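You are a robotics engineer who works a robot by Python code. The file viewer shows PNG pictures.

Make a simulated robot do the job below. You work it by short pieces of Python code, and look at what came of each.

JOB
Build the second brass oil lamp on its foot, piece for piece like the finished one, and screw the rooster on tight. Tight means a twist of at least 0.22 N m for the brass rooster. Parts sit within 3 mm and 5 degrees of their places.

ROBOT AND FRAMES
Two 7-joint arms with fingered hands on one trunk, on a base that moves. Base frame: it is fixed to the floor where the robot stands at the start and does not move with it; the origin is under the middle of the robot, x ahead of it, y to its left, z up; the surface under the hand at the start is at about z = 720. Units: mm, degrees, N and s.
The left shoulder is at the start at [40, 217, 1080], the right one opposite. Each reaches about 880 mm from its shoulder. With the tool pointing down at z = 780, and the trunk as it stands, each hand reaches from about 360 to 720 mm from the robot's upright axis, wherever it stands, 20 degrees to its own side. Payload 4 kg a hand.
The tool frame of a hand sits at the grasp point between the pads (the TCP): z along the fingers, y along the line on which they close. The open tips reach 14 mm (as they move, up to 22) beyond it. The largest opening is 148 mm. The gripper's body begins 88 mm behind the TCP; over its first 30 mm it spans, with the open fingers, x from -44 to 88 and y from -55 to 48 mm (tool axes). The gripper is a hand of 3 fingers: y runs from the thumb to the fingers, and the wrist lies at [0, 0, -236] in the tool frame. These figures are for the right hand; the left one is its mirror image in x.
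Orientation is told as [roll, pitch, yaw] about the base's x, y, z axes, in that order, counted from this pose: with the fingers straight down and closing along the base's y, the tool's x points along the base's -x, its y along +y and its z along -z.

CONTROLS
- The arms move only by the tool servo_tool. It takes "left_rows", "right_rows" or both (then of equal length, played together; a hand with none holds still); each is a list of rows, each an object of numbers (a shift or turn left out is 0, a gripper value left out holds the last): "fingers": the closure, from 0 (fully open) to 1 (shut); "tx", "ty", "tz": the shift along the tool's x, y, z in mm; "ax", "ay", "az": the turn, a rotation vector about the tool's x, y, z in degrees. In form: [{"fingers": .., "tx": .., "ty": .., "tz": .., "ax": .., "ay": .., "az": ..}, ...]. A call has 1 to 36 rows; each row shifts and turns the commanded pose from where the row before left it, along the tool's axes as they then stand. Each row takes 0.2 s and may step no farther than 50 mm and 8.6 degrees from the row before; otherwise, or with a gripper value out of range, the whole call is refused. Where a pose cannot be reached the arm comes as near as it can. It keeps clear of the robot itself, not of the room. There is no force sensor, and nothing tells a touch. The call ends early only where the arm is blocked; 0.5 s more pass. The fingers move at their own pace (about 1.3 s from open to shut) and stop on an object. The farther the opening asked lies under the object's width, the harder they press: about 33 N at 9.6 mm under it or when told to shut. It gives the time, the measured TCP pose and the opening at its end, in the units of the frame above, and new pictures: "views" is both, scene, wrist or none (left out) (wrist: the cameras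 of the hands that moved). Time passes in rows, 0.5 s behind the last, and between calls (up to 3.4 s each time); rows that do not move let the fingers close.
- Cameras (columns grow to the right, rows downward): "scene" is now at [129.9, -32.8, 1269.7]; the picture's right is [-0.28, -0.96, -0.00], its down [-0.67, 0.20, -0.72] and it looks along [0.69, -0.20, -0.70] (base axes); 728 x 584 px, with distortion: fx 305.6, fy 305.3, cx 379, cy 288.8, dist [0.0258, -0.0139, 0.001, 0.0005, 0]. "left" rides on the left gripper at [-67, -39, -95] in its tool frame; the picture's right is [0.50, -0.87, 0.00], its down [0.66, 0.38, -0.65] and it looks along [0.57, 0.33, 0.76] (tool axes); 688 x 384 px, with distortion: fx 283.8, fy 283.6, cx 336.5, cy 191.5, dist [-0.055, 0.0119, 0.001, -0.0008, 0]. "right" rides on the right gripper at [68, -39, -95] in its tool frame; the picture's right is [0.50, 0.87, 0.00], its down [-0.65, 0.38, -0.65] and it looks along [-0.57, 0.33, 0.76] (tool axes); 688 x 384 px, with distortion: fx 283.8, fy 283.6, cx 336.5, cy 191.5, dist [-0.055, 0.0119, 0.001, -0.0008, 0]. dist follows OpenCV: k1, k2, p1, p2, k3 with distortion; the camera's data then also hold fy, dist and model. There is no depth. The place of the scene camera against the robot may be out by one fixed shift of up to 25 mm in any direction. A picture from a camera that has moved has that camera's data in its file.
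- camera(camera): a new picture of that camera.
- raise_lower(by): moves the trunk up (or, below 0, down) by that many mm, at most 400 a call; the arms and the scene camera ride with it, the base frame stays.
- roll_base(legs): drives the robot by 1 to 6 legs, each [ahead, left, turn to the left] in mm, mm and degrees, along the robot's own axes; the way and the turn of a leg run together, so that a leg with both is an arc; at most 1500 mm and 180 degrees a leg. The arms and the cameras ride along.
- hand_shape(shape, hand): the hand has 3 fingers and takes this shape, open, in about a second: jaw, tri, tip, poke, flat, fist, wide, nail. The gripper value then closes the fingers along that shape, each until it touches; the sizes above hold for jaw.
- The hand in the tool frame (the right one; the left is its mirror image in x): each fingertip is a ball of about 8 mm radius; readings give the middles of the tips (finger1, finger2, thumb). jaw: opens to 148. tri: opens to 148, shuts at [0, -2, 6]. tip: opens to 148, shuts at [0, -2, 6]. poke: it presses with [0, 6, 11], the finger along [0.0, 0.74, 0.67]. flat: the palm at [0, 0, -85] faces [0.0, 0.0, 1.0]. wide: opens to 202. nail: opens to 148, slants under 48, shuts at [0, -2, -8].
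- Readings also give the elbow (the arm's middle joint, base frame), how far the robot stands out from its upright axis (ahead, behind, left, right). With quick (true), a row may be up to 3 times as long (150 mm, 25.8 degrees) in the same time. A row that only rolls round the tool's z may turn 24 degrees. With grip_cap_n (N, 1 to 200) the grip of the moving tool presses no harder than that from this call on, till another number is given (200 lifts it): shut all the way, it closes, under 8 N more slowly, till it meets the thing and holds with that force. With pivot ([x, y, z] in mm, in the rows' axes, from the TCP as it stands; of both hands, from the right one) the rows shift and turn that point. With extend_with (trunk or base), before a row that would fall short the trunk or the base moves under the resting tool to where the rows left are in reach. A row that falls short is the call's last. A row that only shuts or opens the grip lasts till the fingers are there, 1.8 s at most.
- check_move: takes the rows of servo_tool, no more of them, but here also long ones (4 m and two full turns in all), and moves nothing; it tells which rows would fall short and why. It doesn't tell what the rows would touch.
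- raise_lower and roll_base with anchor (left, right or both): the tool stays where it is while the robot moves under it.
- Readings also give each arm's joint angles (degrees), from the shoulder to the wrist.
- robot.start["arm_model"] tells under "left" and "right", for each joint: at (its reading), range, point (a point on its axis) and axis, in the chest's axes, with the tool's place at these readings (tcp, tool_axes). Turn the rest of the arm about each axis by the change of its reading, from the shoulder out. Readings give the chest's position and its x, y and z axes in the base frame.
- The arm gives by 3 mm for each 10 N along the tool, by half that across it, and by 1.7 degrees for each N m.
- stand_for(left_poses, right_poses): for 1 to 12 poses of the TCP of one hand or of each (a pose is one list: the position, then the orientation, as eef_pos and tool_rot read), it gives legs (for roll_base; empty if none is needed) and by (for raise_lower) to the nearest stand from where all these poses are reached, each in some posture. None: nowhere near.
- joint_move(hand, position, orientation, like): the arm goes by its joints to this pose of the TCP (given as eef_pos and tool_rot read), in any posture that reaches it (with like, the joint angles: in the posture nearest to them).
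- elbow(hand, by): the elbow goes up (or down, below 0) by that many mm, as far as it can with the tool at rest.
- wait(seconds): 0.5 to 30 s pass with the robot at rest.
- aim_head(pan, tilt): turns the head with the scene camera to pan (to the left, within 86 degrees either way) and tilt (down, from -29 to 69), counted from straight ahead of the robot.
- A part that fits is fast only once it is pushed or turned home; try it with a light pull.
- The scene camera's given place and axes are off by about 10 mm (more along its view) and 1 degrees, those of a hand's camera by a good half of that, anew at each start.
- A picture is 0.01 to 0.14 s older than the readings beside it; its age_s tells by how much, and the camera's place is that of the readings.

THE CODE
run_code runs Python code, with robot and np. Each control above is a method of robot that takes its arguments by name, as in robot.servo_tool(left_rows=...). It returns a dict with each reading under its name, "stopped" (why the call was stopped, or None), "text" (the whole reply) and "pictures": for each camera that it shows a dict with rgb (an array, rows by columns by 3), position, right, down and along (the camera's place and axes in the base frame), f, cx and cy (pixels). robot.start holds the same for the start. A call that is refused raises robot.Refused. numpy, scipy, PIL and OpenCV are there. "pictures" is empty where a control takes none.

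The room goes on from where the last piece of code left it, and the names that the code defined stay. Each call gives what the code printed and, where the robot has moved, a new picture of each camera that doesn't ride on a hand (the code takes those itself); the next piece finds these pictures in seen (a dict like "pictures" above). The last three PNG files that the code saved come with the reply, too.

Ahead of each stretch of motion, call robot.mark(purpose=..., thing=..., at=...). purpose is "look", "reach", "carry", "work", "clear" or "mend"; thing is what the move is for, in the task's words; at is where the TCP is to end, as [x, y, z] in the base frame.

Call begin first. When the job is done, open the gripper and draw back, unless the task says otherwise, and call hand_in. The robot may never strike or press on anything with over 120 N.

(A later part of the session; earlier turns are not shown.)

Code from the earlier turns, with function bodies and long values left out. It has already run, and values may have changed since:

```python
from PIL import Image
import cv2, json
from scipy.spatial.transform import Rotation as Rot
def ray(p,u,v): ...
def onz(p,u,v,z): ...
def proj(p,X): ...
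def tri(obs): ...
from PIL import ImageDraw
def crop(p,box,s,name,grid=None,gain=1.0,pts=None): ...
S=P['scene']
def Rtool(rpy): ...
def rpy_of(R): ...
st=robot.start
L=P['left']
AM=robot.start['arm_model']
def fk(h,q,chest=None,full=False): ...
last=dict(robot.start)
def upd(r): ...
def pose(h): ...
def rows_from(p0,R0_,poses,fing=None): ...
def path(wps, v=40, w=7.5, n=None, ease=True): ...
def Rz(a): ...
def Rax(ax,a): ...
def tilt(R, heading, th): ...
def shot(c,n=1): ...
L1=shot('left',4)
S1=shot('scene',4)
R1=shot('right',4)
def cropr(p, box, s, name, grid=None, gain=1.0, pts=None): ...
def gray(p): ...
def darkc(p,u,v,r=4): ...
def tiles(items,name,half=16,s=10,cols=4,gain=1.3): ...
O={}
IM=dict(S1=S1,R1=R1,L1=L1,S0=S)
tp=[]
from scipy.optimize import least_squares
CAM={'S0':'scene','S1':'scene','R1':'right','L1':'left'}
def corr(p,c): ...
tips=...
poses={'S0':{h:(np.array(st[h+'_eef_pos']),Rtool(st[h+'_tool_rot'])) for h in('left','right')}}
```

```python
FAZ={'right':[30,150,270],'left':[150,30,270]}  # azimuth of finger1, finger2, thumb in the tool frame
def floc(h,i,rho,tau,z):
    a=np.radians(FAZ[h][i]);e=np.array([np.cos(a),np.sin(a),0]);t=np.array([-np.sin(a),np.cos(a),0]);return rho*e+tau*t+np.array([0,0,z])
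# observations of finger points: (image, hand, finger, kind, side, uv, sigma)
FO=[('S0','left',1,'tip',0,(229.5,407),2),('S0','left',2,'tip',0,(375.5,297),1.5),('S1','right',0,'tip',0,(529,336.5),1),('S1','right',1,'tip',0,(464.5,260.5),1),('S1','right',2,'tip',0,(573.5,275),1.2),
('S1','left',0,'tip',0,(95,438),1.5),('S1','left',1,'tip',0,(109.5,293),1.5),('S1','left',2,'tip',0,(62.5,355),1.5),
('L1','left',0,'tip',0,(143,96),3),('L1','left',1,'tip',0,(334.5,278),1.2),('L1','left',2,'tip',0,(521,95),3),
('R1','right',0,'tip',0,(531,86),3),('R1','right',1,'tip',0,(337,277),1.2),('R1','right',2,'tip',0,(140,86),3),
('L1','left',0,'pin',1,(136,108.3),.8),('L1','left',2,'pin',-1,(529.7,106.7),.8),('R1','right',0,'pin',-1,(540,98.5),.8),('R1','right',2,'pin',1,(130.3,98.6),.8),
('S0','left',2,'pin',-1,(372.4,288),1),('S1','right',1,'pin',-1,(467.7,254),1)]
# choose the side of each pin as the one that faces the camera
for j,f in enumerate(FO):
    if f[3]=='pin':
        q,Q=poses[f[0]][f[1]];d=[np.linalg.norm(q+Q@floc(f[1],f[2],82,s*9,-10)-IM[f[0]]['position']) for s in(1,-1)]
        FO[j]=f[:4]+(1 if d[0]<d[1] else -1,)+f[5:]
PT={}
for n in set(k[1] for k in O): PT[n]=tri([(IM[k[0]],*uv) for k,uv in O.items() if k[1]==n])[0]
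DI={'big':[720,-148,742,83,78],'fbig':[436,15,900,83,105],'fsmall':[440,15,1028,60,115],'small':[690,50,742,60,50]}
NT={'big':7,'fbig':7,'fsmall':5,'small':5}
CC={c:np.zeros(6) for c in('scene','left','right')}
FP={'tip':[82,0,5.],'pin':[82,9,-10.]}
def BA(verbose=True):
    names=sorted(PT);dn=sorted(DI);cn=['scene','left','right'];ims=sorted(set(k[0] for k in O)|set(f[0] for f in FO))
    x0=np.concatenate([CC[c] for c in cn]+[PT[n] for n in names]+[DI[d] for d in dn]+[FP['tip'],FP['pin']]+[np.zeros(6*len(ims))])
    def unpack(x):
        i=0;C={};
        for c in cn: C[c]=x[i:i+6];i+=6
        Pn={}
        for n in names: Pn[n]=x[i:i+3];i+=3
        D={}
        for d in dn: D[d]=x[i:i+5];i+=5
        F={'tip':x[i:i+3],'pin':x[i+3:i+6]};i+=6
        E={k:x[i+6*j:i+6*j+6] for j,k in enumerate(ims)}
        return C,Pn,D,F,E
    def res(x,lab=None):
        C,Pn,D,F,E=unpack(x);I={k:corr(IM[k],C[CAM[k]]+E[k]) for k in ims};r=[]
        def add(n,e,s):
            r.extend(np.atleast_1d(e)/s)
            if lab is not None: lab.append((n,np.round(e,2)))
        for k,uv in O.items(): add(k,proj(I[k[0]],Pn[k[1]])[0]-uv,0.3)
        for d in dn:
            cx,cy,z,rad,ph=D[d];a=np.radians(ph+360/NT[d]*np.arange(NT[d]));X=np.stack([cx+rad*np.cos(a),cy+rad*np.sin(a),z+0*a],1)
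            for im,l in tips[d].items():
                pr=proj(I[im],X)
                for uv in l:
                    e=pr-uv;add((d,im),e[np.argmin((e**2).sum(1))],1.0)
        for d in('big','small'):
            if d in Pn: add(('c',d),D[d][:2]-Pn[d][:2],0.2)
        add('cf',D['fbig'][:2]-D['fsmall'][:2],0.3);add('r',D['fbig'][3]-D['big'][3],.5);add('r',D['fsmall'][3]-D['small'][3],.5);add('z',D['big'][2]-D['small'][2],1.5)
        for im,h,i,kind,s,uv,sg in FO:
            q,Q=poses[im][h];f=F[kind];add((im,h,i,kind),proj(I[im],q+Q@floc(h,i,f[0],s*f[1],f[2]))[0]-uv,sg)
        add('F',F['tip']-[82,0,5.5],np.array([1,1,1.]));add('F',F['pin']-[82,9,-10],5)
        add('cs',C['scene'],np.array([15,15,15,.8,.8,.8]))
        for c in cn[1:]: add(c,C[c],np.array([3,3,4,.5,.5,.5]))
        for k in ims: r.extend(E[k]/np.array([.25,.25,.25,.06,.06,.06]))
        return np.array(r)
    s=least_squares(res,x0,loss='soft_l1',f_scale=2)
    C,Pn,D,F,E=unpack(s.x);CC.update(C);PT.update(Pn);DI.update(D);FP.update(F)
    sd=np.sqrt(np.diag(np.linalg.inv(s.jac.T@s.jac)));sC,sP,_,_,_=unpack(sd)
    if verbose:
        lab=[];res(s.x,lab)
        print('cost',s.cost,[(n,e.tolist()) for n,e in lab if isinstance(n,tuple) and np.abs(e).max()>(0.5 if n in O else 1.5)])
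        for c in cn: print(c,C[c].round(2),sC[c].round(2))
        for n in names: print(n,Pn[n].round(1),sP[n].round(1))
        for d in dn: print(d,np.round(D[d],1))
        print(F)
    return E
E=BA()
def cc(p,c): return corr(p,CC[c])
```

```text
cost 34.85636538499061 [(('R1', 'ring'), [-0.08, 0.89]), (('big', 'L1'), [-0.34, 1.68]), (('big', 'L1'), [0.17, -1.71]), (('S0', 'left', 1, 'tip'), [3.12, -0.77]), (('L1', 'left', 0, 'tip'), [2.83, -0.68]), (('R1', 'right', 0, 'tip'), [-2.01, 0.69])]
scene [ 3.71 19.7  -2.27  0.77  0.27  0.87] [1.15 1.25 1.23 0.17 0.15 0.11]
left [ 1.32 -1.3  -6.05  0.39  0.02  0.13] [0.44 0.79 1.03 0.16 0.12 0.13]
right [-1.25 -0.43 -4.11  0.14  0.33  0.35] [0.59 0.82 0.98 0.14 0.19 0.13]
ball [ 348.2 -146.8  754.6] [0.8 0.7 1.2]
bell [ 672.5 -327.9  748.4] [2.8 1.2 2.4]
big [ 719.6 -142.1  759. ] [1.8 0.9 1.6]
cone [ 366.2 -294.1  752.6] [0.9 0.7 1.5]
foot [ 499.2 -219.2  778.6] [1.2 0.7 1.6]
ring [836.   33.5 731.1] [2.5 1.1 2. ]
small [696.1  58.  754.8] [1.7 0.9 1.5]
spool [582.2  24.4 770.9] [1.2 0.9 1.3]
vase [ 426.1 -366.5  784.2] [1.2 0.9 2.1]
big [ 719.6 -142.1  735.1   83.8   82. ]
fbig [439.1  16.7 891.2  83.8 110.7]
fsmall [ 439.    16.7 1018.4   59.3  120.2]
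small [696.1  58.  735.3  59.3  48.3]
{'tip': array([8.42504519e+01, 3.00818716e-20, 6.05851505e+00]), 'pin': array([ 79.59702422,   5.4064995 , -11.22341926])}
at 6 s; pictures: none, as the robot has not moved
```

```python
Lc=cc(L1,'left');Sc=cc(S1,'scene');Rc=cc(R1,'right')
def ortho(p,axy,z0,z1,half,s,name=None,gain=1.3,step=10):
    # picture resampled on the upright plane through axy that faces the camera
    d=np.array(axy)-p['position'][:2];d/=np.linalg.norm(d);e=np.array([d[1],-d[0]])
    xs=np.arange(-half,half,1/s);zs=np.arange(z1,z0,-1/s);XX,ZZ=np.meshgrid(xs,zs)
    X=np.stack([axy[0]+XX*e[0],axy[1]+XX*e[1],ZZ],-1).reshape(-1,3);uv=proj(p,X).reshape(*XX.shape,2).astype(np.float32)
    rgb=cv2.remap(p['rgb'],uv[...,0],uv[...,1],cv2.INTER_CUBIC);rgb=np.clip(255*(rgb/255.)**(1/gain),0,255).astype(np.uint8)
    im=Image.fromarray(rgb);dr=ImageDraw.Draw(im)
    for z in range(int(np.ceil(z0/step))*step,int(z1),step):
        dr.text((2,(z1-z)*s-5),str(z),fill=(255,0,0))
        for x in range(-int(half//step)*step,int(half),step):
            X_,Y_=(x+half)*s,(z1-z)*s;dr.ellipse([X_-1,Y_-1,X_+1,Y_+1],fill=(255,0,0) if x==0 else (0,255,255))
    if name: im.save(name)
    return im
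def hcat(ims,name):
    out=Image.new('RGB',(sum(i.width for i in ims),max(i.height for i in ims)));x=0
    for i in ims: out.paste(i,(x,0));x+=i.width
    out.save(name)
fa=DI['fbig'][:2]
hcat([ortho(Lc,fa,960,1190,65,5),ortho(Lc,fa,740,970,90,5)],'a.png')
hcat([ortho(Sc,PT['foot'][:2],1060,1130,25,10),ortho(Sc,fa,1040,1190,35,6),ortho(Lc,PT['spool'][:2],705,790,30,8)],'b.png')
hcat([ortho(Sc,PT['bell'][:2],700,770,35,7),ortho(Lc,PT['bell'][:2],700,770,35,7),ortho(Rc,PT['bell'][:2],690,770,35,7)],'c.png')
```

```text
at 6 s; pictures: a.png, b.png, c.png
```

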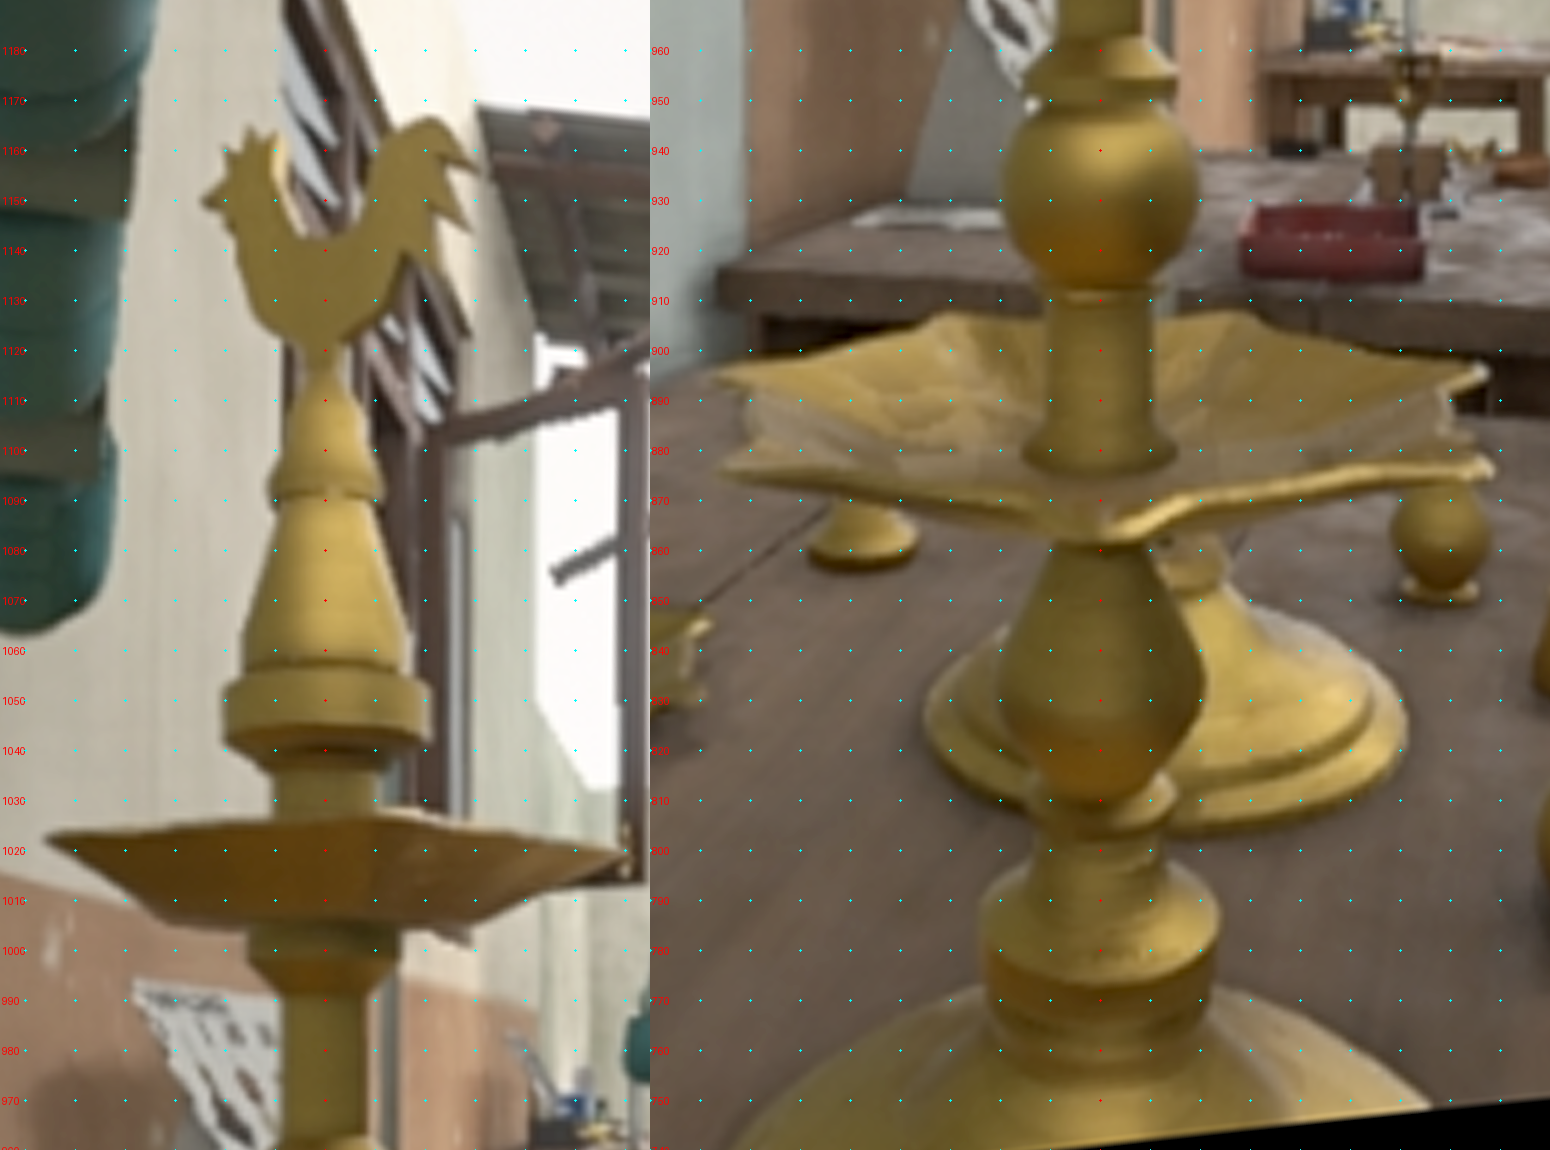

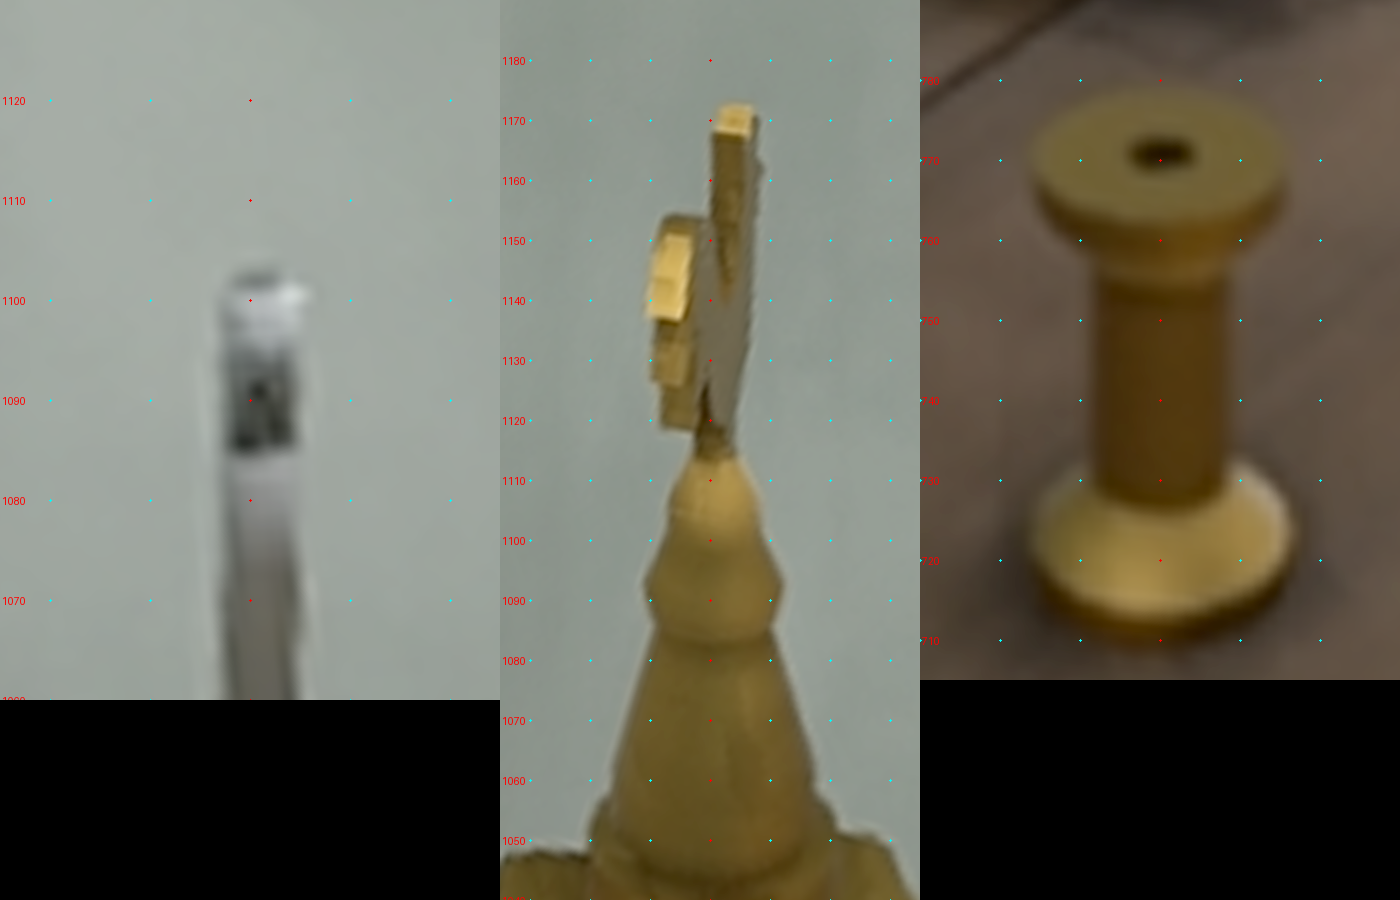

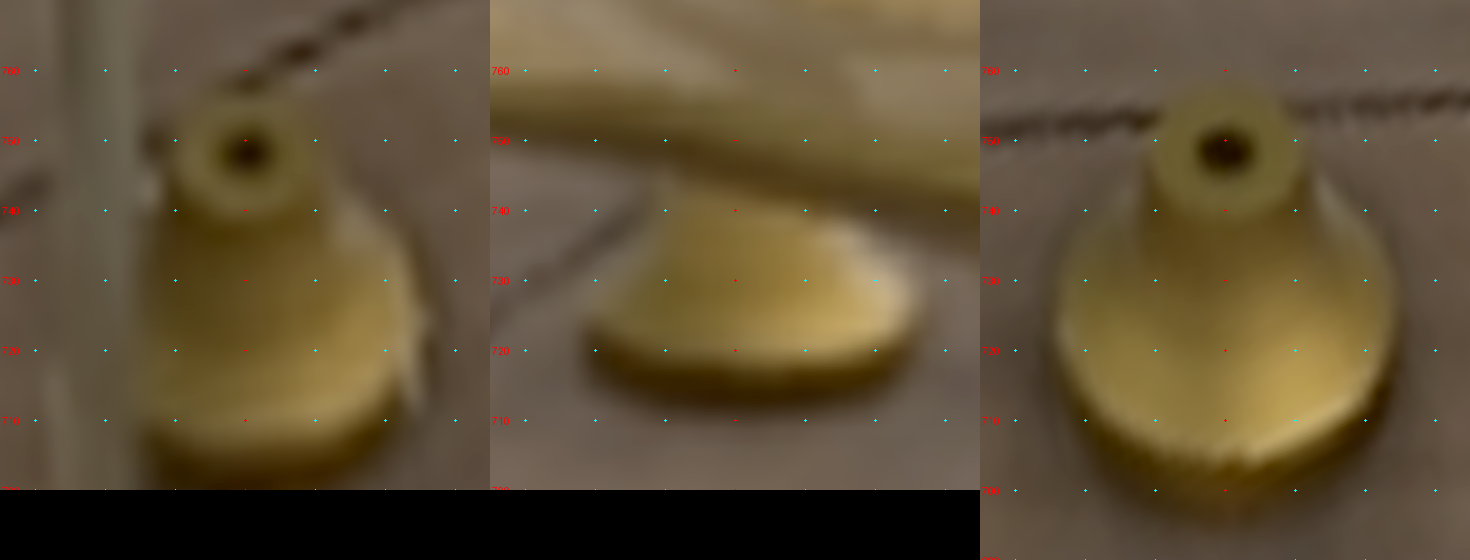

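```python
import time
S0c=cc(S,'scene');L0c=cc(L,'left')
print('table front',onz(Sc,627,340,720),onz(Sc,450,424,720),onz(L0c,277,102,720),onz(L0c,400,10,720),onz(Rc,330,0,720))
print('table back',onz(Sc,470,213,720),onz(Sc,310,248,720))
print('bellows', [onz(Sc,*uv,z).round() for z in (940,960) for uv in [(440,429),(400,429),(240,478),(165,520),(505,475)]])
print([onz(L0c,*uv,z).round() for z in (940,960) for uv in [(500,135),(470,140),(320,205),(283,232),(282,262)]])
print(tri([(Sc,440,429),(Lc,77,175)]))
for nm,h,ps_ in [('ring L','left',[[836,34,733,0,0,0]]),('ring R','right',[[836,34,733,0,0,0]]),('big R','right',[[720,-142,755,0,0,0]]),('bell R','right',[[672,-328,750,0,0,0]]),
   ('ring+rod L','left',[[836,34,733,0,0,0],[499,-219,1130,0,0,0],[696,58,750,0,0,0]]),('ring+rod R','right',[[836,34,733,0,0,0],[499,-219,1130,0,0,0]])]:
    r=robot.stand_for(**{h+'_poses':ps_});print(nm,r['text'])
```

```text
table front [ 344.92192344 -653.96716833  720.        ] [ 294.74094179 -211.8901333   720.        ] [273.01639566 128.05851613 720.        ] [294.3059998  -91.83708502 720.        ] [ 307.13387809 -319.92662312  720.        ]
table back [ 926.64382645 -608.22510478  720.        ] [890.77639457 -52.77505701 720.        ]
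bellows [array([ 219., -126.,  940.]), array([231., -87., 940.]), array([234.,  67., 940.]), array([221., 126., 940.]), array([ 164., -164.,  940.]), array([ 212., -120.,  960.]), array([224., -84., 960.]), array([227.,  60., 960.]), array([214., 116., 960.]), array([ 161., -156.,  960.])]
[array([ 210., -110.,  940.]), array([218., -85., 940.]), array([218.,  70., 940.]), array([203., 130., 940.]), array([157., 166., 940.]), array([ 226., -104.,  960.]), array([233., -81., 960.]), array([233.,  60., 960.]), array([220., 113., 960.]), array([178., 146., 960.])]
(array([ 215.68096562, -122.40029111,  951.80987642]), [0.5497209100966972, 0.549720910096662])
ring L legs: [[75.0, -150.0, 0.0], [0.0, 0.0, -60.0]]
by: -200.0
ring R legs: [[75.0, -150.0, 0.0], [0.0, 0.0, 90.0]]
by: -100.0
big R legs: [[0.0, 0.0, 60.0]]
by: -100.0
bell R legs: [[75.0, -150.0, 0.0], [0.0, 0.0, 15.0]]
by: -200.0
ring+rod L legs: [[75.0, -150.0, 0.0], [0.0, 0.0, -90.0]]
by: -100.0
ring+rod R legs: [[75.0, -150.0, 0.0], [0.0, 0.0, 90.0]]
by: -100.0
at 6 s; pictures: scene
```

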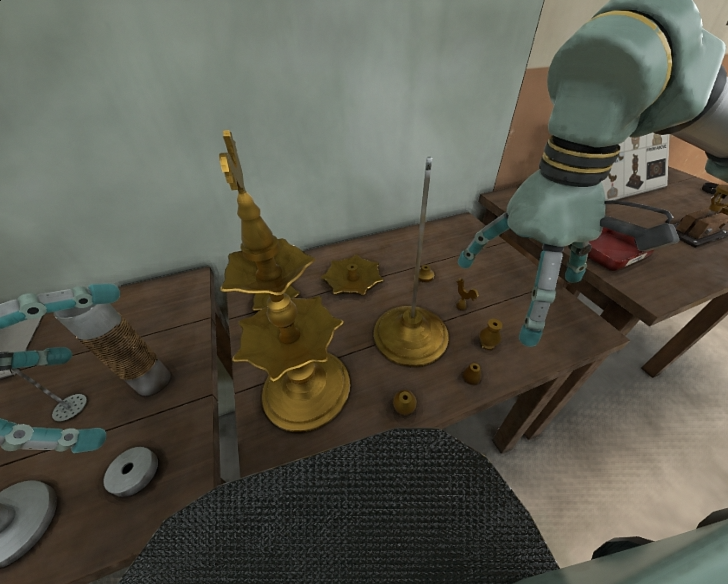

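```python
def rod_(a,th):
    K=np.array([[0,-a[2],a[1]],[a[2],0,-a[0]],[-a[1],a[0],0]]);return np.eye(3)+np.sin(th)*K+(1-np.cos(th))*K@K
MD={h:dict(ax=[np.array(a)/np.linalg.norm(a) for a in AM[h]['axis']],pt=[np.array(p) for p in AM[h]['point']],at=np.array(AM[h]['at']),lo=np.array(AM[h]['range'])[:,0],hi=np.array(AM[h]['range'])[:,1],tcp=np.array(AM[h]['tcp']),A=Rot.from_matrix(np.array(AM[h]['tool_axes']).T).as_matrix()) for h in AM}
def fkj(h,q,ch):
    m=MD[h];R=ch[1].copy();t=ch[0].copy();P_=[];A_=[]
    for i in range(7):
        P_.append(R@m['pt'][i]+t);A_.append(R@m['ax'][i])
        Ri=rod_(m['ax'][i],np.radians(q[i]-m['at'][i]));t=t+R@(m['pt'][i]-Ri@m['pt'][i]);R=R@Ri
    p=R@m['tcp']+t;P_=np.array(P_);A_=np.array(A_)
    J=np.vstack([np.cross(A_,p-P_).T,A_.T*200])
    return p,R@m['A'],P_,J
def chest(x=0,y=-3.7,hd=0,dz=0): return (np.array([x,y,1083.2+dz])+Rz(hd)@np.array([3,2.5,0]),Rz(hd))
def ik(h,p,R,q,ch,it=40):
    q=np.array(q,float);m=MD[h]
    for _ in range(it):
        p_,R_,P_,J=fkj(h,q,ch);e=np.r_[p-p_,200*Rot.from_matrix(R@R_.T).as_rotvec()]
        n=np.linalg.norm(e)
        if n<0.05: break
        if n>60: e*=60/n
        Jm=J.copy()
        for k in range(3):
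            dq=np.degrees(Jm.T@np.linalg.solve(Jm@Jm.T+100*np.eye(6),e))
            bad=((q+dq>m['hi']-1)&(dq>0))|((q+dq<m['lo']+1)&(dq<0))
            if not bad.any(): break
            Jm[:,bad]=0
        q=np.clip(q+dq,m['lo']+1,m['hi']-1)
    return q,n,P_
def segd(a,b,c,z0,z1):
    t=np.linspace(0,1,25)[:,None];X=a+(b-a)*t;dz=np.maximum(np.maximum(z0-X[:,2],X[:,2]-z1),0);return np.hypot(X[:,0]-c[0],X[:,1]-c[1]),dz
ROD=PT['foot'][:2].copy();FIN=DI['fbig'][:2].copy()
OBS={'rod':[(ROD,4,780,1102),(ROD,76,720,745)],'fin':[(FIN,32,1110,1168),(FIN,22,780,1110),(FIN,60,1002,1022),(FIN,85,875,895),(FIN,76,720,750)],'tube':[(np.array([555,305.]),42,720,925)]}
def clear(P_,p=None,R=None):
    segs=[(P_[1],P_[3],60),(P_[3],P_[4],58),(P_[4],P_[5],55),(P_[5],P_[6],55)]
    out={}
    for n,l in OBS.items():
        best=1e9
        for c,r,z0,z1 in l:
            for a,b,rr_ in segs:
                d,dz=segd(a,b,c,z0,z1);best=min(best,np.hypot(np.maximum(d-r,0),dz).min()-rr_)
        out[n]=int(best)
    return out
def lean(az,th):
    # thumb toward azimuth az, wrist leaning that way by th degrees
    return tilt(Rtool([0,0,az-270]),az+180,th)
def follow(h,q,ch,ps_):
    out=[]
    for p,R in ps_:
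        q,e,P_=ik(h,np.array(p,float),R,q,ch);out.append((q,e,P_))
    return out
for q4 in [2,20,40,60]:
    q=np.array(last['right_joint angles']);q[3]=q4;P_=fkj('right',q,chest())[2];print(q4,np.linalg.norm(P_[5]-P_[1]))
def show(h,ch,seq,q=None,start=None):
    q=np.array(last[h+'_joint angles']) if q is None else q
    cur=fkj(h,q,ch)[:2]
    for nm,p,R in seq:
        o=follow(h,q,ch,path([cur,(np.array(p,float),R)],ease=False));q,e,P_=o[-1];cur=(np.array(p,float),R)
        print('%-10s'%nm,'err %.0f'%e,q.round().astype(int),'elb',P_[3].round().astype(int),clear(P_))
    return q
seq=[('bell',[672,-328,750],lean(200,27)),('top',[499,-219,1140],lean(245,27)),('low',[499,-219,810],lean(245,27)),('vase',[426,-366,750],lean(245,29)),('top',[499,-219,1140],lean(245,27)),
('big',[720,-142,755],lean(215,27)),('top',[499,-219,1140],lean(245,27)),('ball',[348,-147,745],lean(260,29)),('top',[499,-219,1140],lean(245,27)),('cone',[366,-294,745],lean(245,0)),('top',[499,-219,1140],lean(245,0)),('rooster',[545,-365,745],lean(245,0)),('top',[499,-219,1140],lean(245,0))]
for b in [(0,-3.7,0,0),(40,-100,0,0),(40,-130,10,0),(40,-130,10,60)]:
    print(b);show('right',chest(*b),seq)
```

```text
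2 644.0496832615609
20 643.9474772196422
40 625.5946562299071
60 588.6290073626961
(0, -3.7, 0, 0)
bell       err 0 [  57   39  -49   70 -143   84  155] elb [ 301 -431  939] {'rod': 102, 'fin': 264, 'tube': 565}
top        err 0 [ 104   45  -58   89 -120  132  121] elb [ 304 -458 1162] {'rod': 158, 'fin': 254, 'tube': 622}
low        err 0 [  54   53  -51  109 -127   95  133] elb [ 247 -493  957] {'rod': 22, 'fin': 183, 'tube': 510}
vase       err 0 [  30   75  -41  106 -106   73  114] elb [ 117 -564  993] {'rod': 184, 'fin': 324, 'tube': 648}
top        err 0 [ 102   45  -55   89 -123  135  120] elb [ 308 -455 1157] {'rod': 158, 'fin': 254, 'tube': 622}
big        err 0 [  64   17  -50   53 -148   85  145] elb [ 370 -299  945] {'rod': -17, 'fin': 149, 'tube': 406}
top        err 0 [ 102   44  -55   89 -123  135  120] elb [ 308 -455 1156] {'rod': 158, 'fin': 254, 'tube': 622}
ball       err 0 [  33   53  -47  134 -138   92  137] elb [ 188 -494  892] {'rod': 107, 'fin': 131, 'tube': 485}
top        err 0 [ 102   44  -55   89 -124  136  119] elb [ 308 -455 1156] {'rod': 158, 'fin': 254, 'tube': 622}
cone       err 0 [  54   61  -66  127 -145  114  139] elb [ 208 -525  976] {'rod': 93, 'fin': 181, 'tube': 531}
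top        err 0 [ 121   33  -86   76 -133  153  100] elb [ 317 -389 1249] {'rod': 163, 'fin': 205, 'tube': 570}
rooster    err 0 [  68   49  -71   79 -139  109  109] elb [ 287 -472  991] {'rod': 93, 'fin': 257, 'tube': 573}
top        err 0 [ 120   33  -86   76 -133  154   99] elb [ 318 -389 1248] {'rod': 163, 'fin': 205, 'tube': 570}
(40, -100, 0, 0)
bell       err 0 [  54   37  -51   88 -155   91  171] elb [ 339 -513  915] {'rod': 103, 'fin': 264, 'tube': 565}
top        err 0 [ 101   36  -52  101 -121  132  141] elb [ 381 -507 1160] {'rod': 158, 'fin': 254, 'tube': 622}
low        err 0 [  54   43  -54  121 -139  101  150] elb [ 321 -545  930] {'rod': 22, 'fin': 183, 'tube': 510}
vase       err 0 [  26   70  -40  125 -122   75  138] elb [ 164 -650  964] {'rod': 184, 'fin': 324, 'tube': 671}
top        err 0 [ 101   36  -52  101 -121  131  141] elb [ 381 -507 1160] {'rod': 158, 'fin': 254, 'tube': 622}
big        err 0 [  63   13  -57   66 -154   87  161] elb [ 410 -369  932] {'rod': 18, 'fin': 157, 'tube': 406}
top        err 0 [ 101   36  -51  101 -121  132  141] elb [ 381 -507 1159] {'rod': 158, 'fin': 254, 'tube': 622}
ball       err 0 [  41   39  -64  141 -154   99  156] elb [ 289 -522  865] {'rod': 107, 'fin': 131, 'tube': 485}
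top        err 0 [ 101   36  -52  101 -121  132  141] elb [ 381 -507 1160] {'rod': 158, 'fin': 254, 'tube': 622}
cone       err 0 [  60   48  -77  137 -152  120  159] elb [ 312 -567  956] {'rod': 93, 'fin': 181, 'tube': 531}
top        err 0 [ 119   25  -80   84 -124  149  121] elb [ 377 -439 1255] {'rod': 163, 'fin': 205, 'tube': 570}
rooster    err 0 [  69   46  -77   96 -139  109  129] elb [ 340 -555  990] {'rod': 93, 'fin': 257, 'tube': 573}
top        err 0 [ 119   25  -80   84 -125  149  121] elb [ 377 -439 1254] {'rod': 163, 'fin': 205, 'tube': 570}
(40, -130, 10, 0)
bell       err 12 [  43   45  -38   95 -157   97  169] elb [ 361 -537  900] {'rod': 119, 'fin': 277, 'tube': 576}
top        err 0 [  97   40  -43  108 -131  144  144] elb [ 436 -501 1142] {'rod': 158, 'fin': 254, 'tube': 622}
low        err 0 [  42   46  -38  128 -148  111  151] elb [ 352 -546  899] {'rod': 22, 'fin': 183, 'tube': 510}
vase       err 0 [ -10   71   -5  133 -128   75  144] elb [ 185 -672  959] {'rod': 184, 'fin': 324, 'tube': 671}
top        err 0 [  99   41  -45  108 -127  140  146] elb [ 432 -506 1147] {'rod': 158, 'fin': 254, 'tube': 622}
big        err 0 [  57   22  -49   77 -162   95  165] elb [ 434 -392  909] {'rod': 30, 'fin': 157, 'tube': 406}
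top        err 0 [  99   41  -45  108 -128  141  146] elb [ 433 -506 1146] {'rod': 158, 'fin': 254, 'tube': 622}
ball       err 13 [  34   41  -57  142 -158  103  159] elb [ 331 -519  850] {'rod': 91, 'fin': 123, 'tube': 477}
top        err 0 [  94   37  -37  108 -143  156  135] elb [ 446 -485 1128] {'rod': 158, 'fin': 254, 'tube': 622}
cone       err 2 [  45   51  -60  143 -163  135  156] elb [ 347 -564  915] {'rod': 90, 'fin': 180, 'tube': 529}
top        err 0 [ 117   32  -74   91 -135  161  122] elb [ 427 -450 1236] {'rod': 163, 'fin': 205, 'tube': 570}
rooster    err 0 [  55   54  -59  106 -148  118  130] elb [ 363 -576  960] {'rod': 93, 'fin': 257, 'tube': 573}
top        err 0 [ 117   32  -74   91 -136  162  122] elb [ 428 -450 1235] {'rod': 163, 'fin': 205, 'tube': 570}
(40, -130, 10, 60)
bell       err 11 [  37   42  -37   90 -158   88  170] elb [ 346 -526  930] {'rod': 117, 'fin': 276, 'tube': 575}
top        err 0 [  87   42  -40  116 -131  138  148] elb [ 436 -513 1152] {'rod': 158, 'fin': 254, 'tube': 622}
low        err 0 [  34   46  -40  125 -151  102  150] elb [ 326 -549  933] {'rod': 22, 'fin': 183, 'tube': 510}
vase       err 0 [  -9   69  -16  127 -131   66  144] elb [ 183 -665 1001] {'rod': 184, 'fin': 324, 'tube': 671}
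top        err 0 [  89   43  -42  116 -129  135  150] elb [ 433 -517 1157] {'rod': 158, 'fin': 254, 'tube': 622}
big        err 0 [  52   20  -49   71 -162   86  165] elb [ 420 -383  942] {'rod': 23, 'fin': 157, 'tube': 406}
top        err 0 [  89   44  -43  116 -128  134  151] elb [ 432 -519 1159] {'rod': 158, 'fin': 254, 'tube': 622}
ball       err 3 [  35   45  -72  138 -163   86  168] elb [ 323 -538  919] {'rod': 104, 'fin': 131, 'tube': 485}
top        err 0 [  91   45  -46  116 -125  131  153] elb [ 428 -525 1166] {'rod': 158, 'fin': 254, 'tube': 622}
cone       err 0 [  45   53  -75  138 -162  116  166] elb [ 340 -572  976] {'rod': 93, 'fin': 181, 'tube': 531}
top        err 0 [ 109   35  -73  100 -130  150  136] elb [ 440 -463 1254] {'rod': 163, 'fin': 205, 'tube': 570}
rooster    err 0 [  55   54  -69  101 -143  103  137] elb [ 362 -573 1014] {'rod': 93, 'fin': 257, 'tube': 573}
top        err 0 [ 109   35  -73  100 -130  151  135] elb [ 440 -463 1253] {'rod': 163, 'fin': 205, 'tube': 570}
at 6 s; pictures: none, as the robot has not moved
```

```python
def swivels(h,p,R,q0,ch,n=14,step=4):
    p=np.array(p,float);q,e,P_=ik(h,p,R,q0,ch,120);out=[(q,P_)] if e<1 else []
    if e>=1: return out
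    for sg in(1,-1):
        qq=q.copy();prev=None
        for k in range(n):
            J=fkj(h,qq,ch)[3];nv=np.linalg.svd(J)[2][-1]
            if prev is None: nv=nv*np.sign(nv[2])*sg
            elif nv@prev<0: nv=-nv
            prev=nv;q2=qq+nv*step*2
            if (q2>MD[h]['hi']-1).any() or (q2<MD[h]['lo']+1).any(): break
            qq,e,P_=ik(h,p,R,q2,ch)
            if e>1: break
            out.append((qq,P_))
    return sorted(out,key=lambda x:x[1][3][2])
q0=np.array([62,35,-55,80,-135,90,130.])
for b in [(35,-130,0,0),(35,-160,0,0),(35,-130,8,0),(30,-160,8,0),(30,-190,8,0)]:
    print('stand',b)
    for nm,p,R in [('big240',[716,-151,755],lean(240,27)),('big255',[716,-151,755],lean(255,27)),('ball',[348,-147,745],lean(285,29))]:
        sw=swivels('right',p,R,q0 if nm!='ball' else [45,50,-60,135,-135,100,120],chest(*b))
        print(' ',nm,[(int(P_[3][2]),clear(P_)['rod']) for q,P_ in sw[::3]], sw[len(sw)//2][0].round() if sw else None)
```

```text
stand (35, -130, 0, 0)
  big240 [(923, 32), (940, 45), (962, 54), (988, 60), (1015, 63), (1042, 62), (1066, 59)] [  76.   12.  -83.   51. -112.   70.  136.]
  big255 [(954, 31), (965, 45), (979, 54), (996, 60), (1013, 63), (1031, 63), (1048, 58)] [  77.    7.  -81.   36. -105.   78.  106.]
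  ball [(798, 68), (828, 68), (866, 68), (909, 68), (956, 68), (1005, 68), (1056, 68)] [  59.   36.  -80.  129. -131.   83.  139.]
stand (35, -160, 0, 0)
  big240 [(933, 39), (951, 51), (973, 59), (998, 63), (1023, 65), (1048, 64), (1069, 59)] [  76.    8.  -83.   48. -112.   70.  137.]
  big255 [(964, 34), (972, 47), (984, 55), (998, 61), (1013, 64), (1028, 63), (1042, 59)] [  77.    3.  -80.   32. -105.   78.  106.]
  ball [(803, 68), (834, 68), (874, 68), (919, 68), (968, 68), (1020, 68), (1072, 68)] [  60.   31.  -81.  127. -133.   84.  142.]
stand (35, -130, 8, 0)
  big240 [(899, 46), (922, 59), (950, 68), (981, 74), (1014, 76), (1046, 77), (1076, 75)] [  74.   26.  -81.   65. -116.   70.  144.]
  big255 [(917, 51), (935, 66), (957, 77), (983, 84), (1011, 87), (1038, 88), (1063, 85)] [  74.   23.  -78.   54. -109.   76.  117.]
  ball [(791, 68), (820, 68), (857, 68), (898, 68), (942, 68), (987, 68), (1033, 68)] [  52.   44.  -73.  135. -136.   86.  142.]
stand (30, -160, 8, 0)
  big240 [(912, 52), (935, 63), (962, 71), (993, 75), (1024, 77), (1054, 77), (1081, 73)] [  75.   21.  -81.   60. -116.   70.  145.]
  big255 [(926, 52), (942, 67), (962, 77), (985, 84), (1011, 87), (1036, 87), (1059, 84)] [  75.   18.  -78.   49. -109.   76.  117.]
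  ball [(795, 68), (825, 68), (863, 68), (906, 68), (952, 68), (1000, 68)] [  53.   38.  -74.  132. -137.   87.  144.]
stand (30, -190, 8, 0)
  big240 [(916, 54), (938, 65), (964, 73), (993, 77), (1023, 79), (1053, 78), (1078, 75)] [  75.   17.  -81.   57. -117.   70.  146.]
  big255 [(932, 55), (947, 69), (965, 79), (987, 85), (1010, 89), (1034, 89), (1055, 86)] [  75.   14.  -79.   46. -110.   76.  118.]
  ball [(799, 68), (831, 68), (870, 68), (915, 68), (964, 68), (1014, 68)] [  54.   33.  -76.  130. -139.   89.  146.]
at 6 s; pictures: none, as the robot has not moved
```

```python
robot.mark(purpose='reach',thing='the bell-shaped brass piece',at=[410,-371,985])
r=upd(robot.roll_base(legs=[[23,-128,8]],anchor='left'));print(r['text'])
def snap(name,c,n=3):
    p=shot(c,n);IM[name]=p;CAM[name]=c;poses[name]={h:pose(h) for h in('left','right')};return p
S2=snap('S2','scene');R2=snap('R2','right');L2=snap('L2','left')
names=sorted(PT)
crop(R2,(0,0,688,384),2,'a.png',None,1.2,proj(cc(R2,'right'),[PT[n] for n in names]))
crop(S2,(130,100,600,460),3,'b.png',None,1.2,proj(cc(S2,'scene'),[PT[n] for n in names]+[[*ROD,1102]]))
```

```text
time: 9.0
left_eef_pos: [388.5, 229.7, 974.3]
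left_tool_rot: [30.2, 40.8, 161.8]
left_opening: 147.8
left_shape: jaw
left_fingertips: [[-70.8, 41.6, 5.5], [70.4, 40.4, 6.2], [0.4, -82.3, 6.1]]
left_joint angles: [69.3, 87.6, -58.9, 119.4, -74.4, 70.8, 58.5]
left_elbow: [31.1, 466.5, 1080.3]
right_eef_pos: [411.1, -364.5, 985.8]
right_tool_rot: [0.0, 0.2, 8.0]
right_opening: 147.9
right_shape: jaw
right_fingertips: [[70.9, 40.8, 6.0], [-71.1, 41.4, 6.1], [-0.1, -82.1, 5.5]]
right_joint angles: [97.4, 63.4, -67.7, 129.6, -122.9, 141.0, 106.0]
right_elbow: [330.5, -614.1, 1117.6]
trunk travel left (down, up): [-250.0, 256.0]
robot x, y, heading: [31.2, -123.3, 7.7]
stands out: [474.0, 276.0, 650.0, 599.0]
chest position: [34.8, -120.1, 1082.9]
chest axes: [[0.99, 0.1413, -0.0043], [-0.1413, 0.99, -0.0023], [0.0039, 0.0028, 1.0]]
head pan, tilt: [-16.5, 44.0]
at 9 s; pictures: scene, a.png, b.png
```

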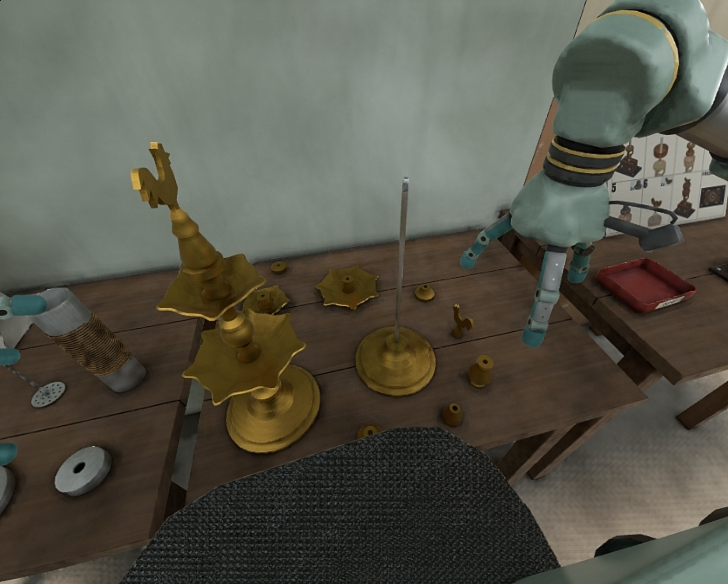

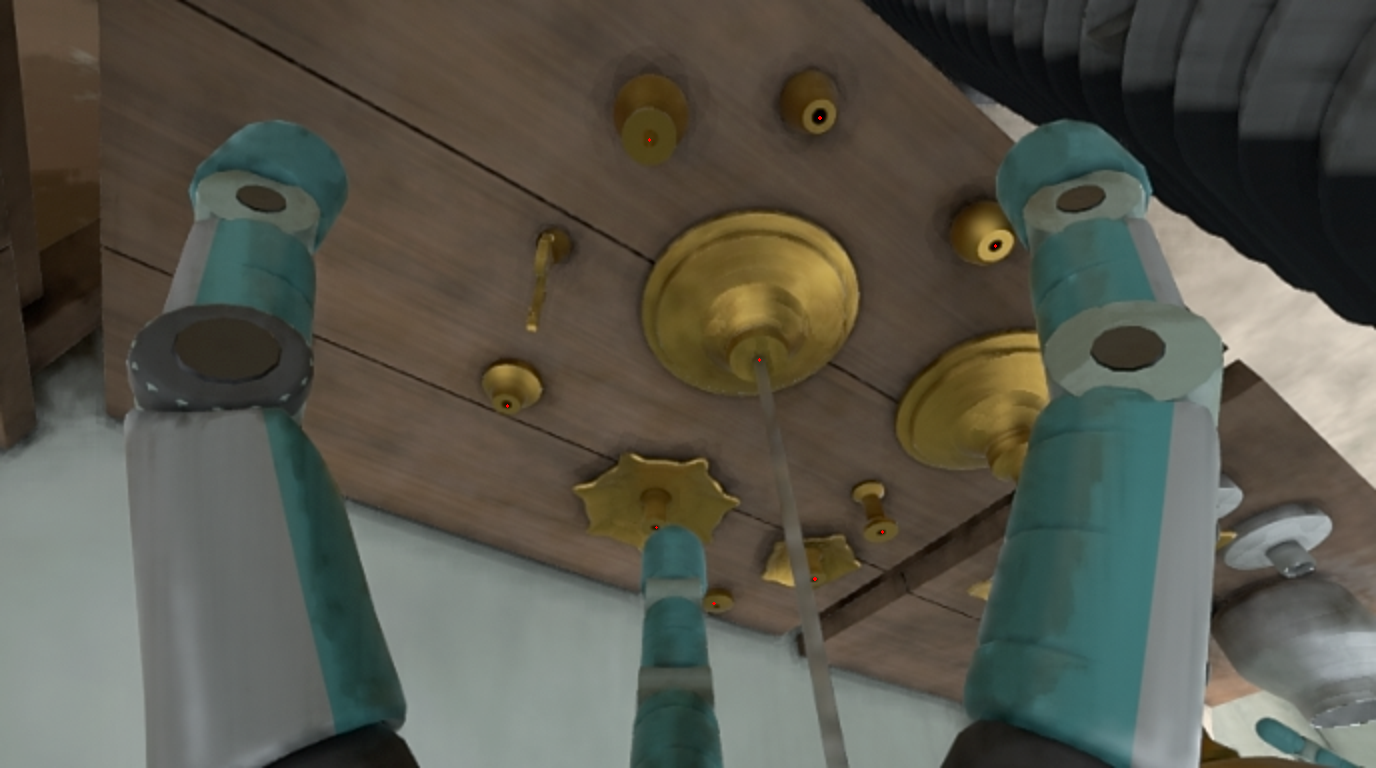

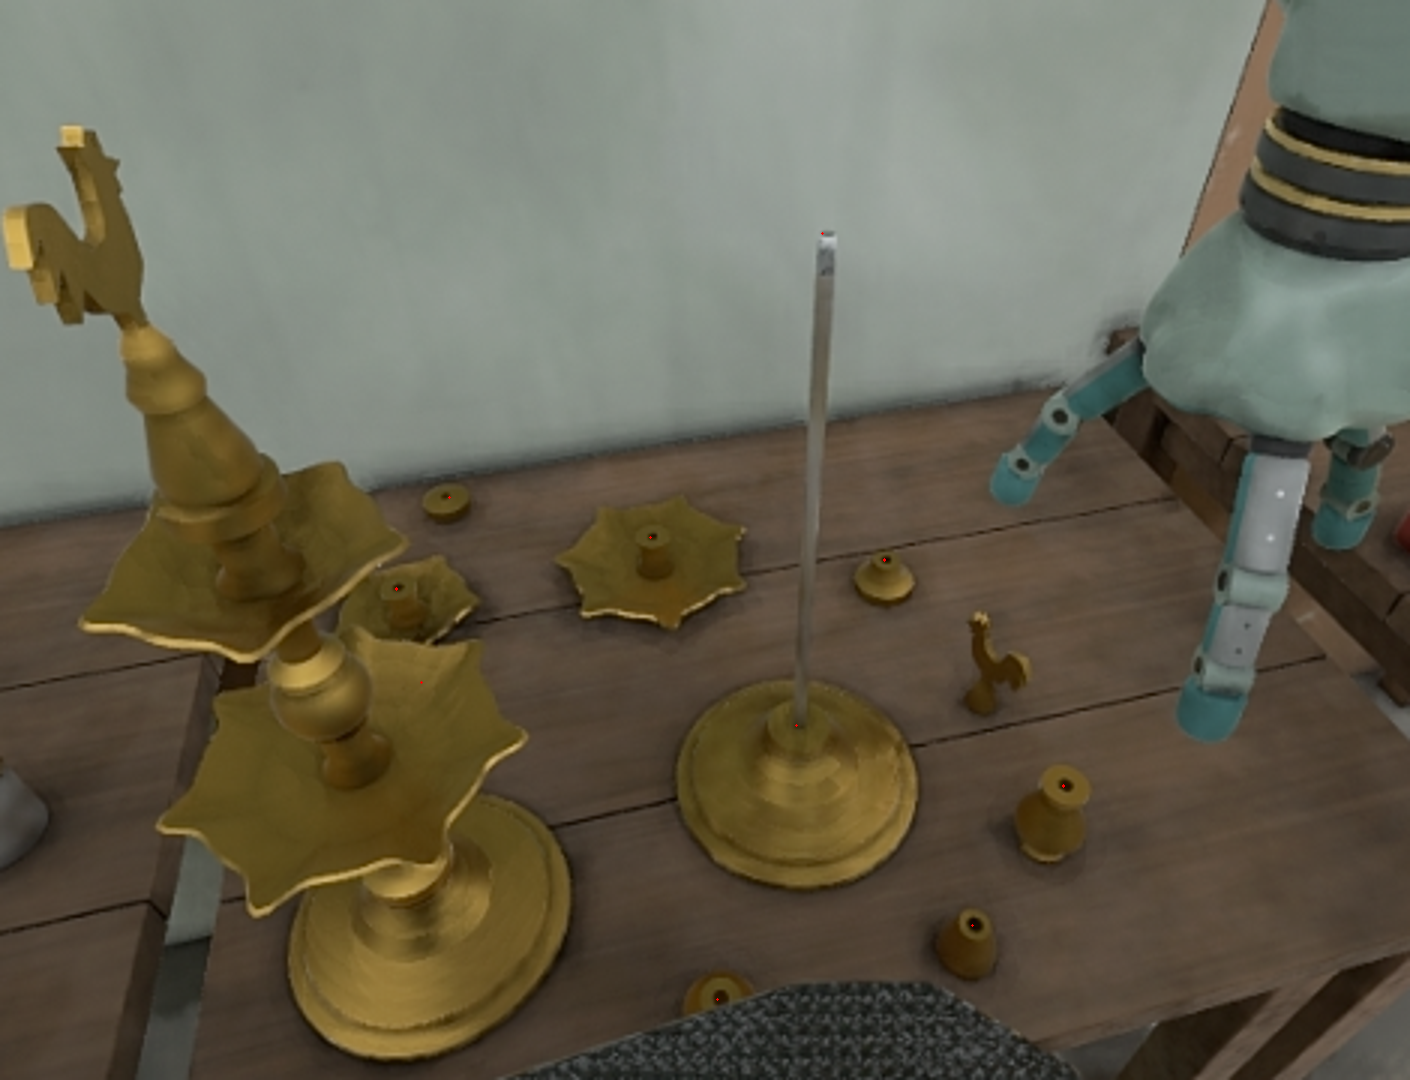

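```python
from scipy.ndimage import map_coordinates, gaussian_filter1d
GROUP={'S0':0,'S1':0,'R1':0,'L1':0,'S2':1,'R2':1,'L2':1};CURG=1
def auto(im,names,show=None):
    p=cc(IM[im],CAM[im]);it=[]
    for n in names:
        uv=proj(p,PT[n])[0];dep=(PT[n]-p['position'])@p['along'];r=max(3.0,4.3*p['f']/dep*1.35)
        O[(im,n)]=darkc(IM[im],*uv,r);it.append((IM[im],*O[(im,n)]))
    return it
def prof(p,uv,nrm,half,step=0.1,along=2):
    s=np.arange(-half,half+1e-6,step);t=np.array([-nrm[1],nrm[0]]);acc=0
    for a in np.arange(-along,along+.1,1.0):
        xy=uv[None]+s[:,None]*nrm+a*t
        acc=acc+np.stack([map_coordinates(p['rgb'][...,k].astype(float),[xy[:,1],xy[:,0]],order=3,mode='nearest',prefilter=False) for k in range(3)],1)
    return s,acc/(2*along+1)
def rodline(im,zs,xy=None,rad=4.0,slack=2.5):
    p=cc(IM[im],CAM[im]);xy=PT['foot'][:2] if xy is None else xy;out=[]
    for z in zs:
        a,b=proj(p,[[*xy,z],[*xy,z+2]]);t=(b-a)/np.linalg.norm(b-a);n=np.array([t[1],-t[0]])
        w=rad*p['f']/((np.r_[xy,z]-p['position'])@p['along'])
        s,c=prof(p,a,n,w+slack+3);g=np.linalg.norm(np.gradient(c,axis=0),axis=1)
        best=None
        for c0 in np.arange(-slack,slack,.05):
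            for ww in w*np.array([.85,.9,.95,1,1.05,1.1]):
                sc=np.sqrt(np.interp(c0-ww,s,g))+np.sqrt(np.interp(c0+ww,s,g))
                if best is None or sc>best[0]: best=(sc,c0,ww)
        out.append((z,a+best[1]*n,best[1],best[2]/w*rad))
    return out
it=auto('S2',['bell','big','small','ring','vase','cone','ball'])+auto('R2',['bell','big','spool','ring','vase','cone','ball'])+auto('L2',['small','spool','ring'])
tiles(it,'a.png',12,10,6)
RO={}
for im,zs in [('S1',[830,860,890,950,980,1010,1040,1070]),('S2',[820,850,880,940,970,1000,1030,1060,1080]),('R1',[800,820,840,860]),('R2',[820,840,860,880,900,980,1000,1020,1030])]:
    o=rodline(im,zs);print(im,[(z,round(c,2),round(w,1)) for z,_,c,w in o]);RO[im]=[uv for _,uv,_,_ in o]
tiles([(S2,405.5,180),(S2,396,341),(R2,380,180)],'b.png',20,12,3)
```

```text
S1 [(830, np.float64(-0.15), np.float64(3.4)), (860, np.float64(-0.25), np.float64(4.4)), (890, np.float64(0.15), np.float64(4.4)), (950, np.float64(-0.3), np.float64(4.2)), (980, np.float64(-0.95), np.float64(3.4)), (1010, np.float64(-0.3), np.float64(4.0)), (1040, np.float64(-0.4), np.float64(4.0)), (1070, np.float64(-0.7), np.float64(4.0))]
S2 [(820, np.float64(0.25), np.float64(3.4)), (850, np.float64(-0.2), np.float64(3.4)), (880, np.float64(-0.7), np.float64(3.8)), (940, np.float64(-1.05), np.float64(4.2)), (970, np.float64(-1.7), np.float64(3.4)), (1000, np.float64(-1.45), np.float64(3.8)), (1030, np.float64(-1.55), np.float64(4.0)), (1060, np.float64(-1.6), np.float64(4.0)), (1080, np.float64(-1.7), np.float64(4.0))]
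R1 [(800, np.float64(-0.85), np.float64(3.4)), (820, np.float64(-0.5), np.float64(3.6)), (840, np.float64(-0.15), np.float64(3.8)), (860, np.float64(0.15), np.float64(4.2))]
R2 [(820, np.float64(-0.15), np.float64(4.0)), (840, np.float64(-0.6), np.float64(3.6)), (860, np.float64(-0.1), np.float64(4.0)), (880, np.float64(-0.25), np.float64(4.2)), (900, np.float64(0.05), np.float64(4.2)), (980, np.float64(-0.15), np.float64(4.2)), (1000, np.float64(-0.0), np.float64(4.0)), (1020, np.float64(0.15), np.float64(4.0)), (1030, np.float64(-2.2), np.float64(4.0))]
at 9 s; pictures: a.png, b.png
```

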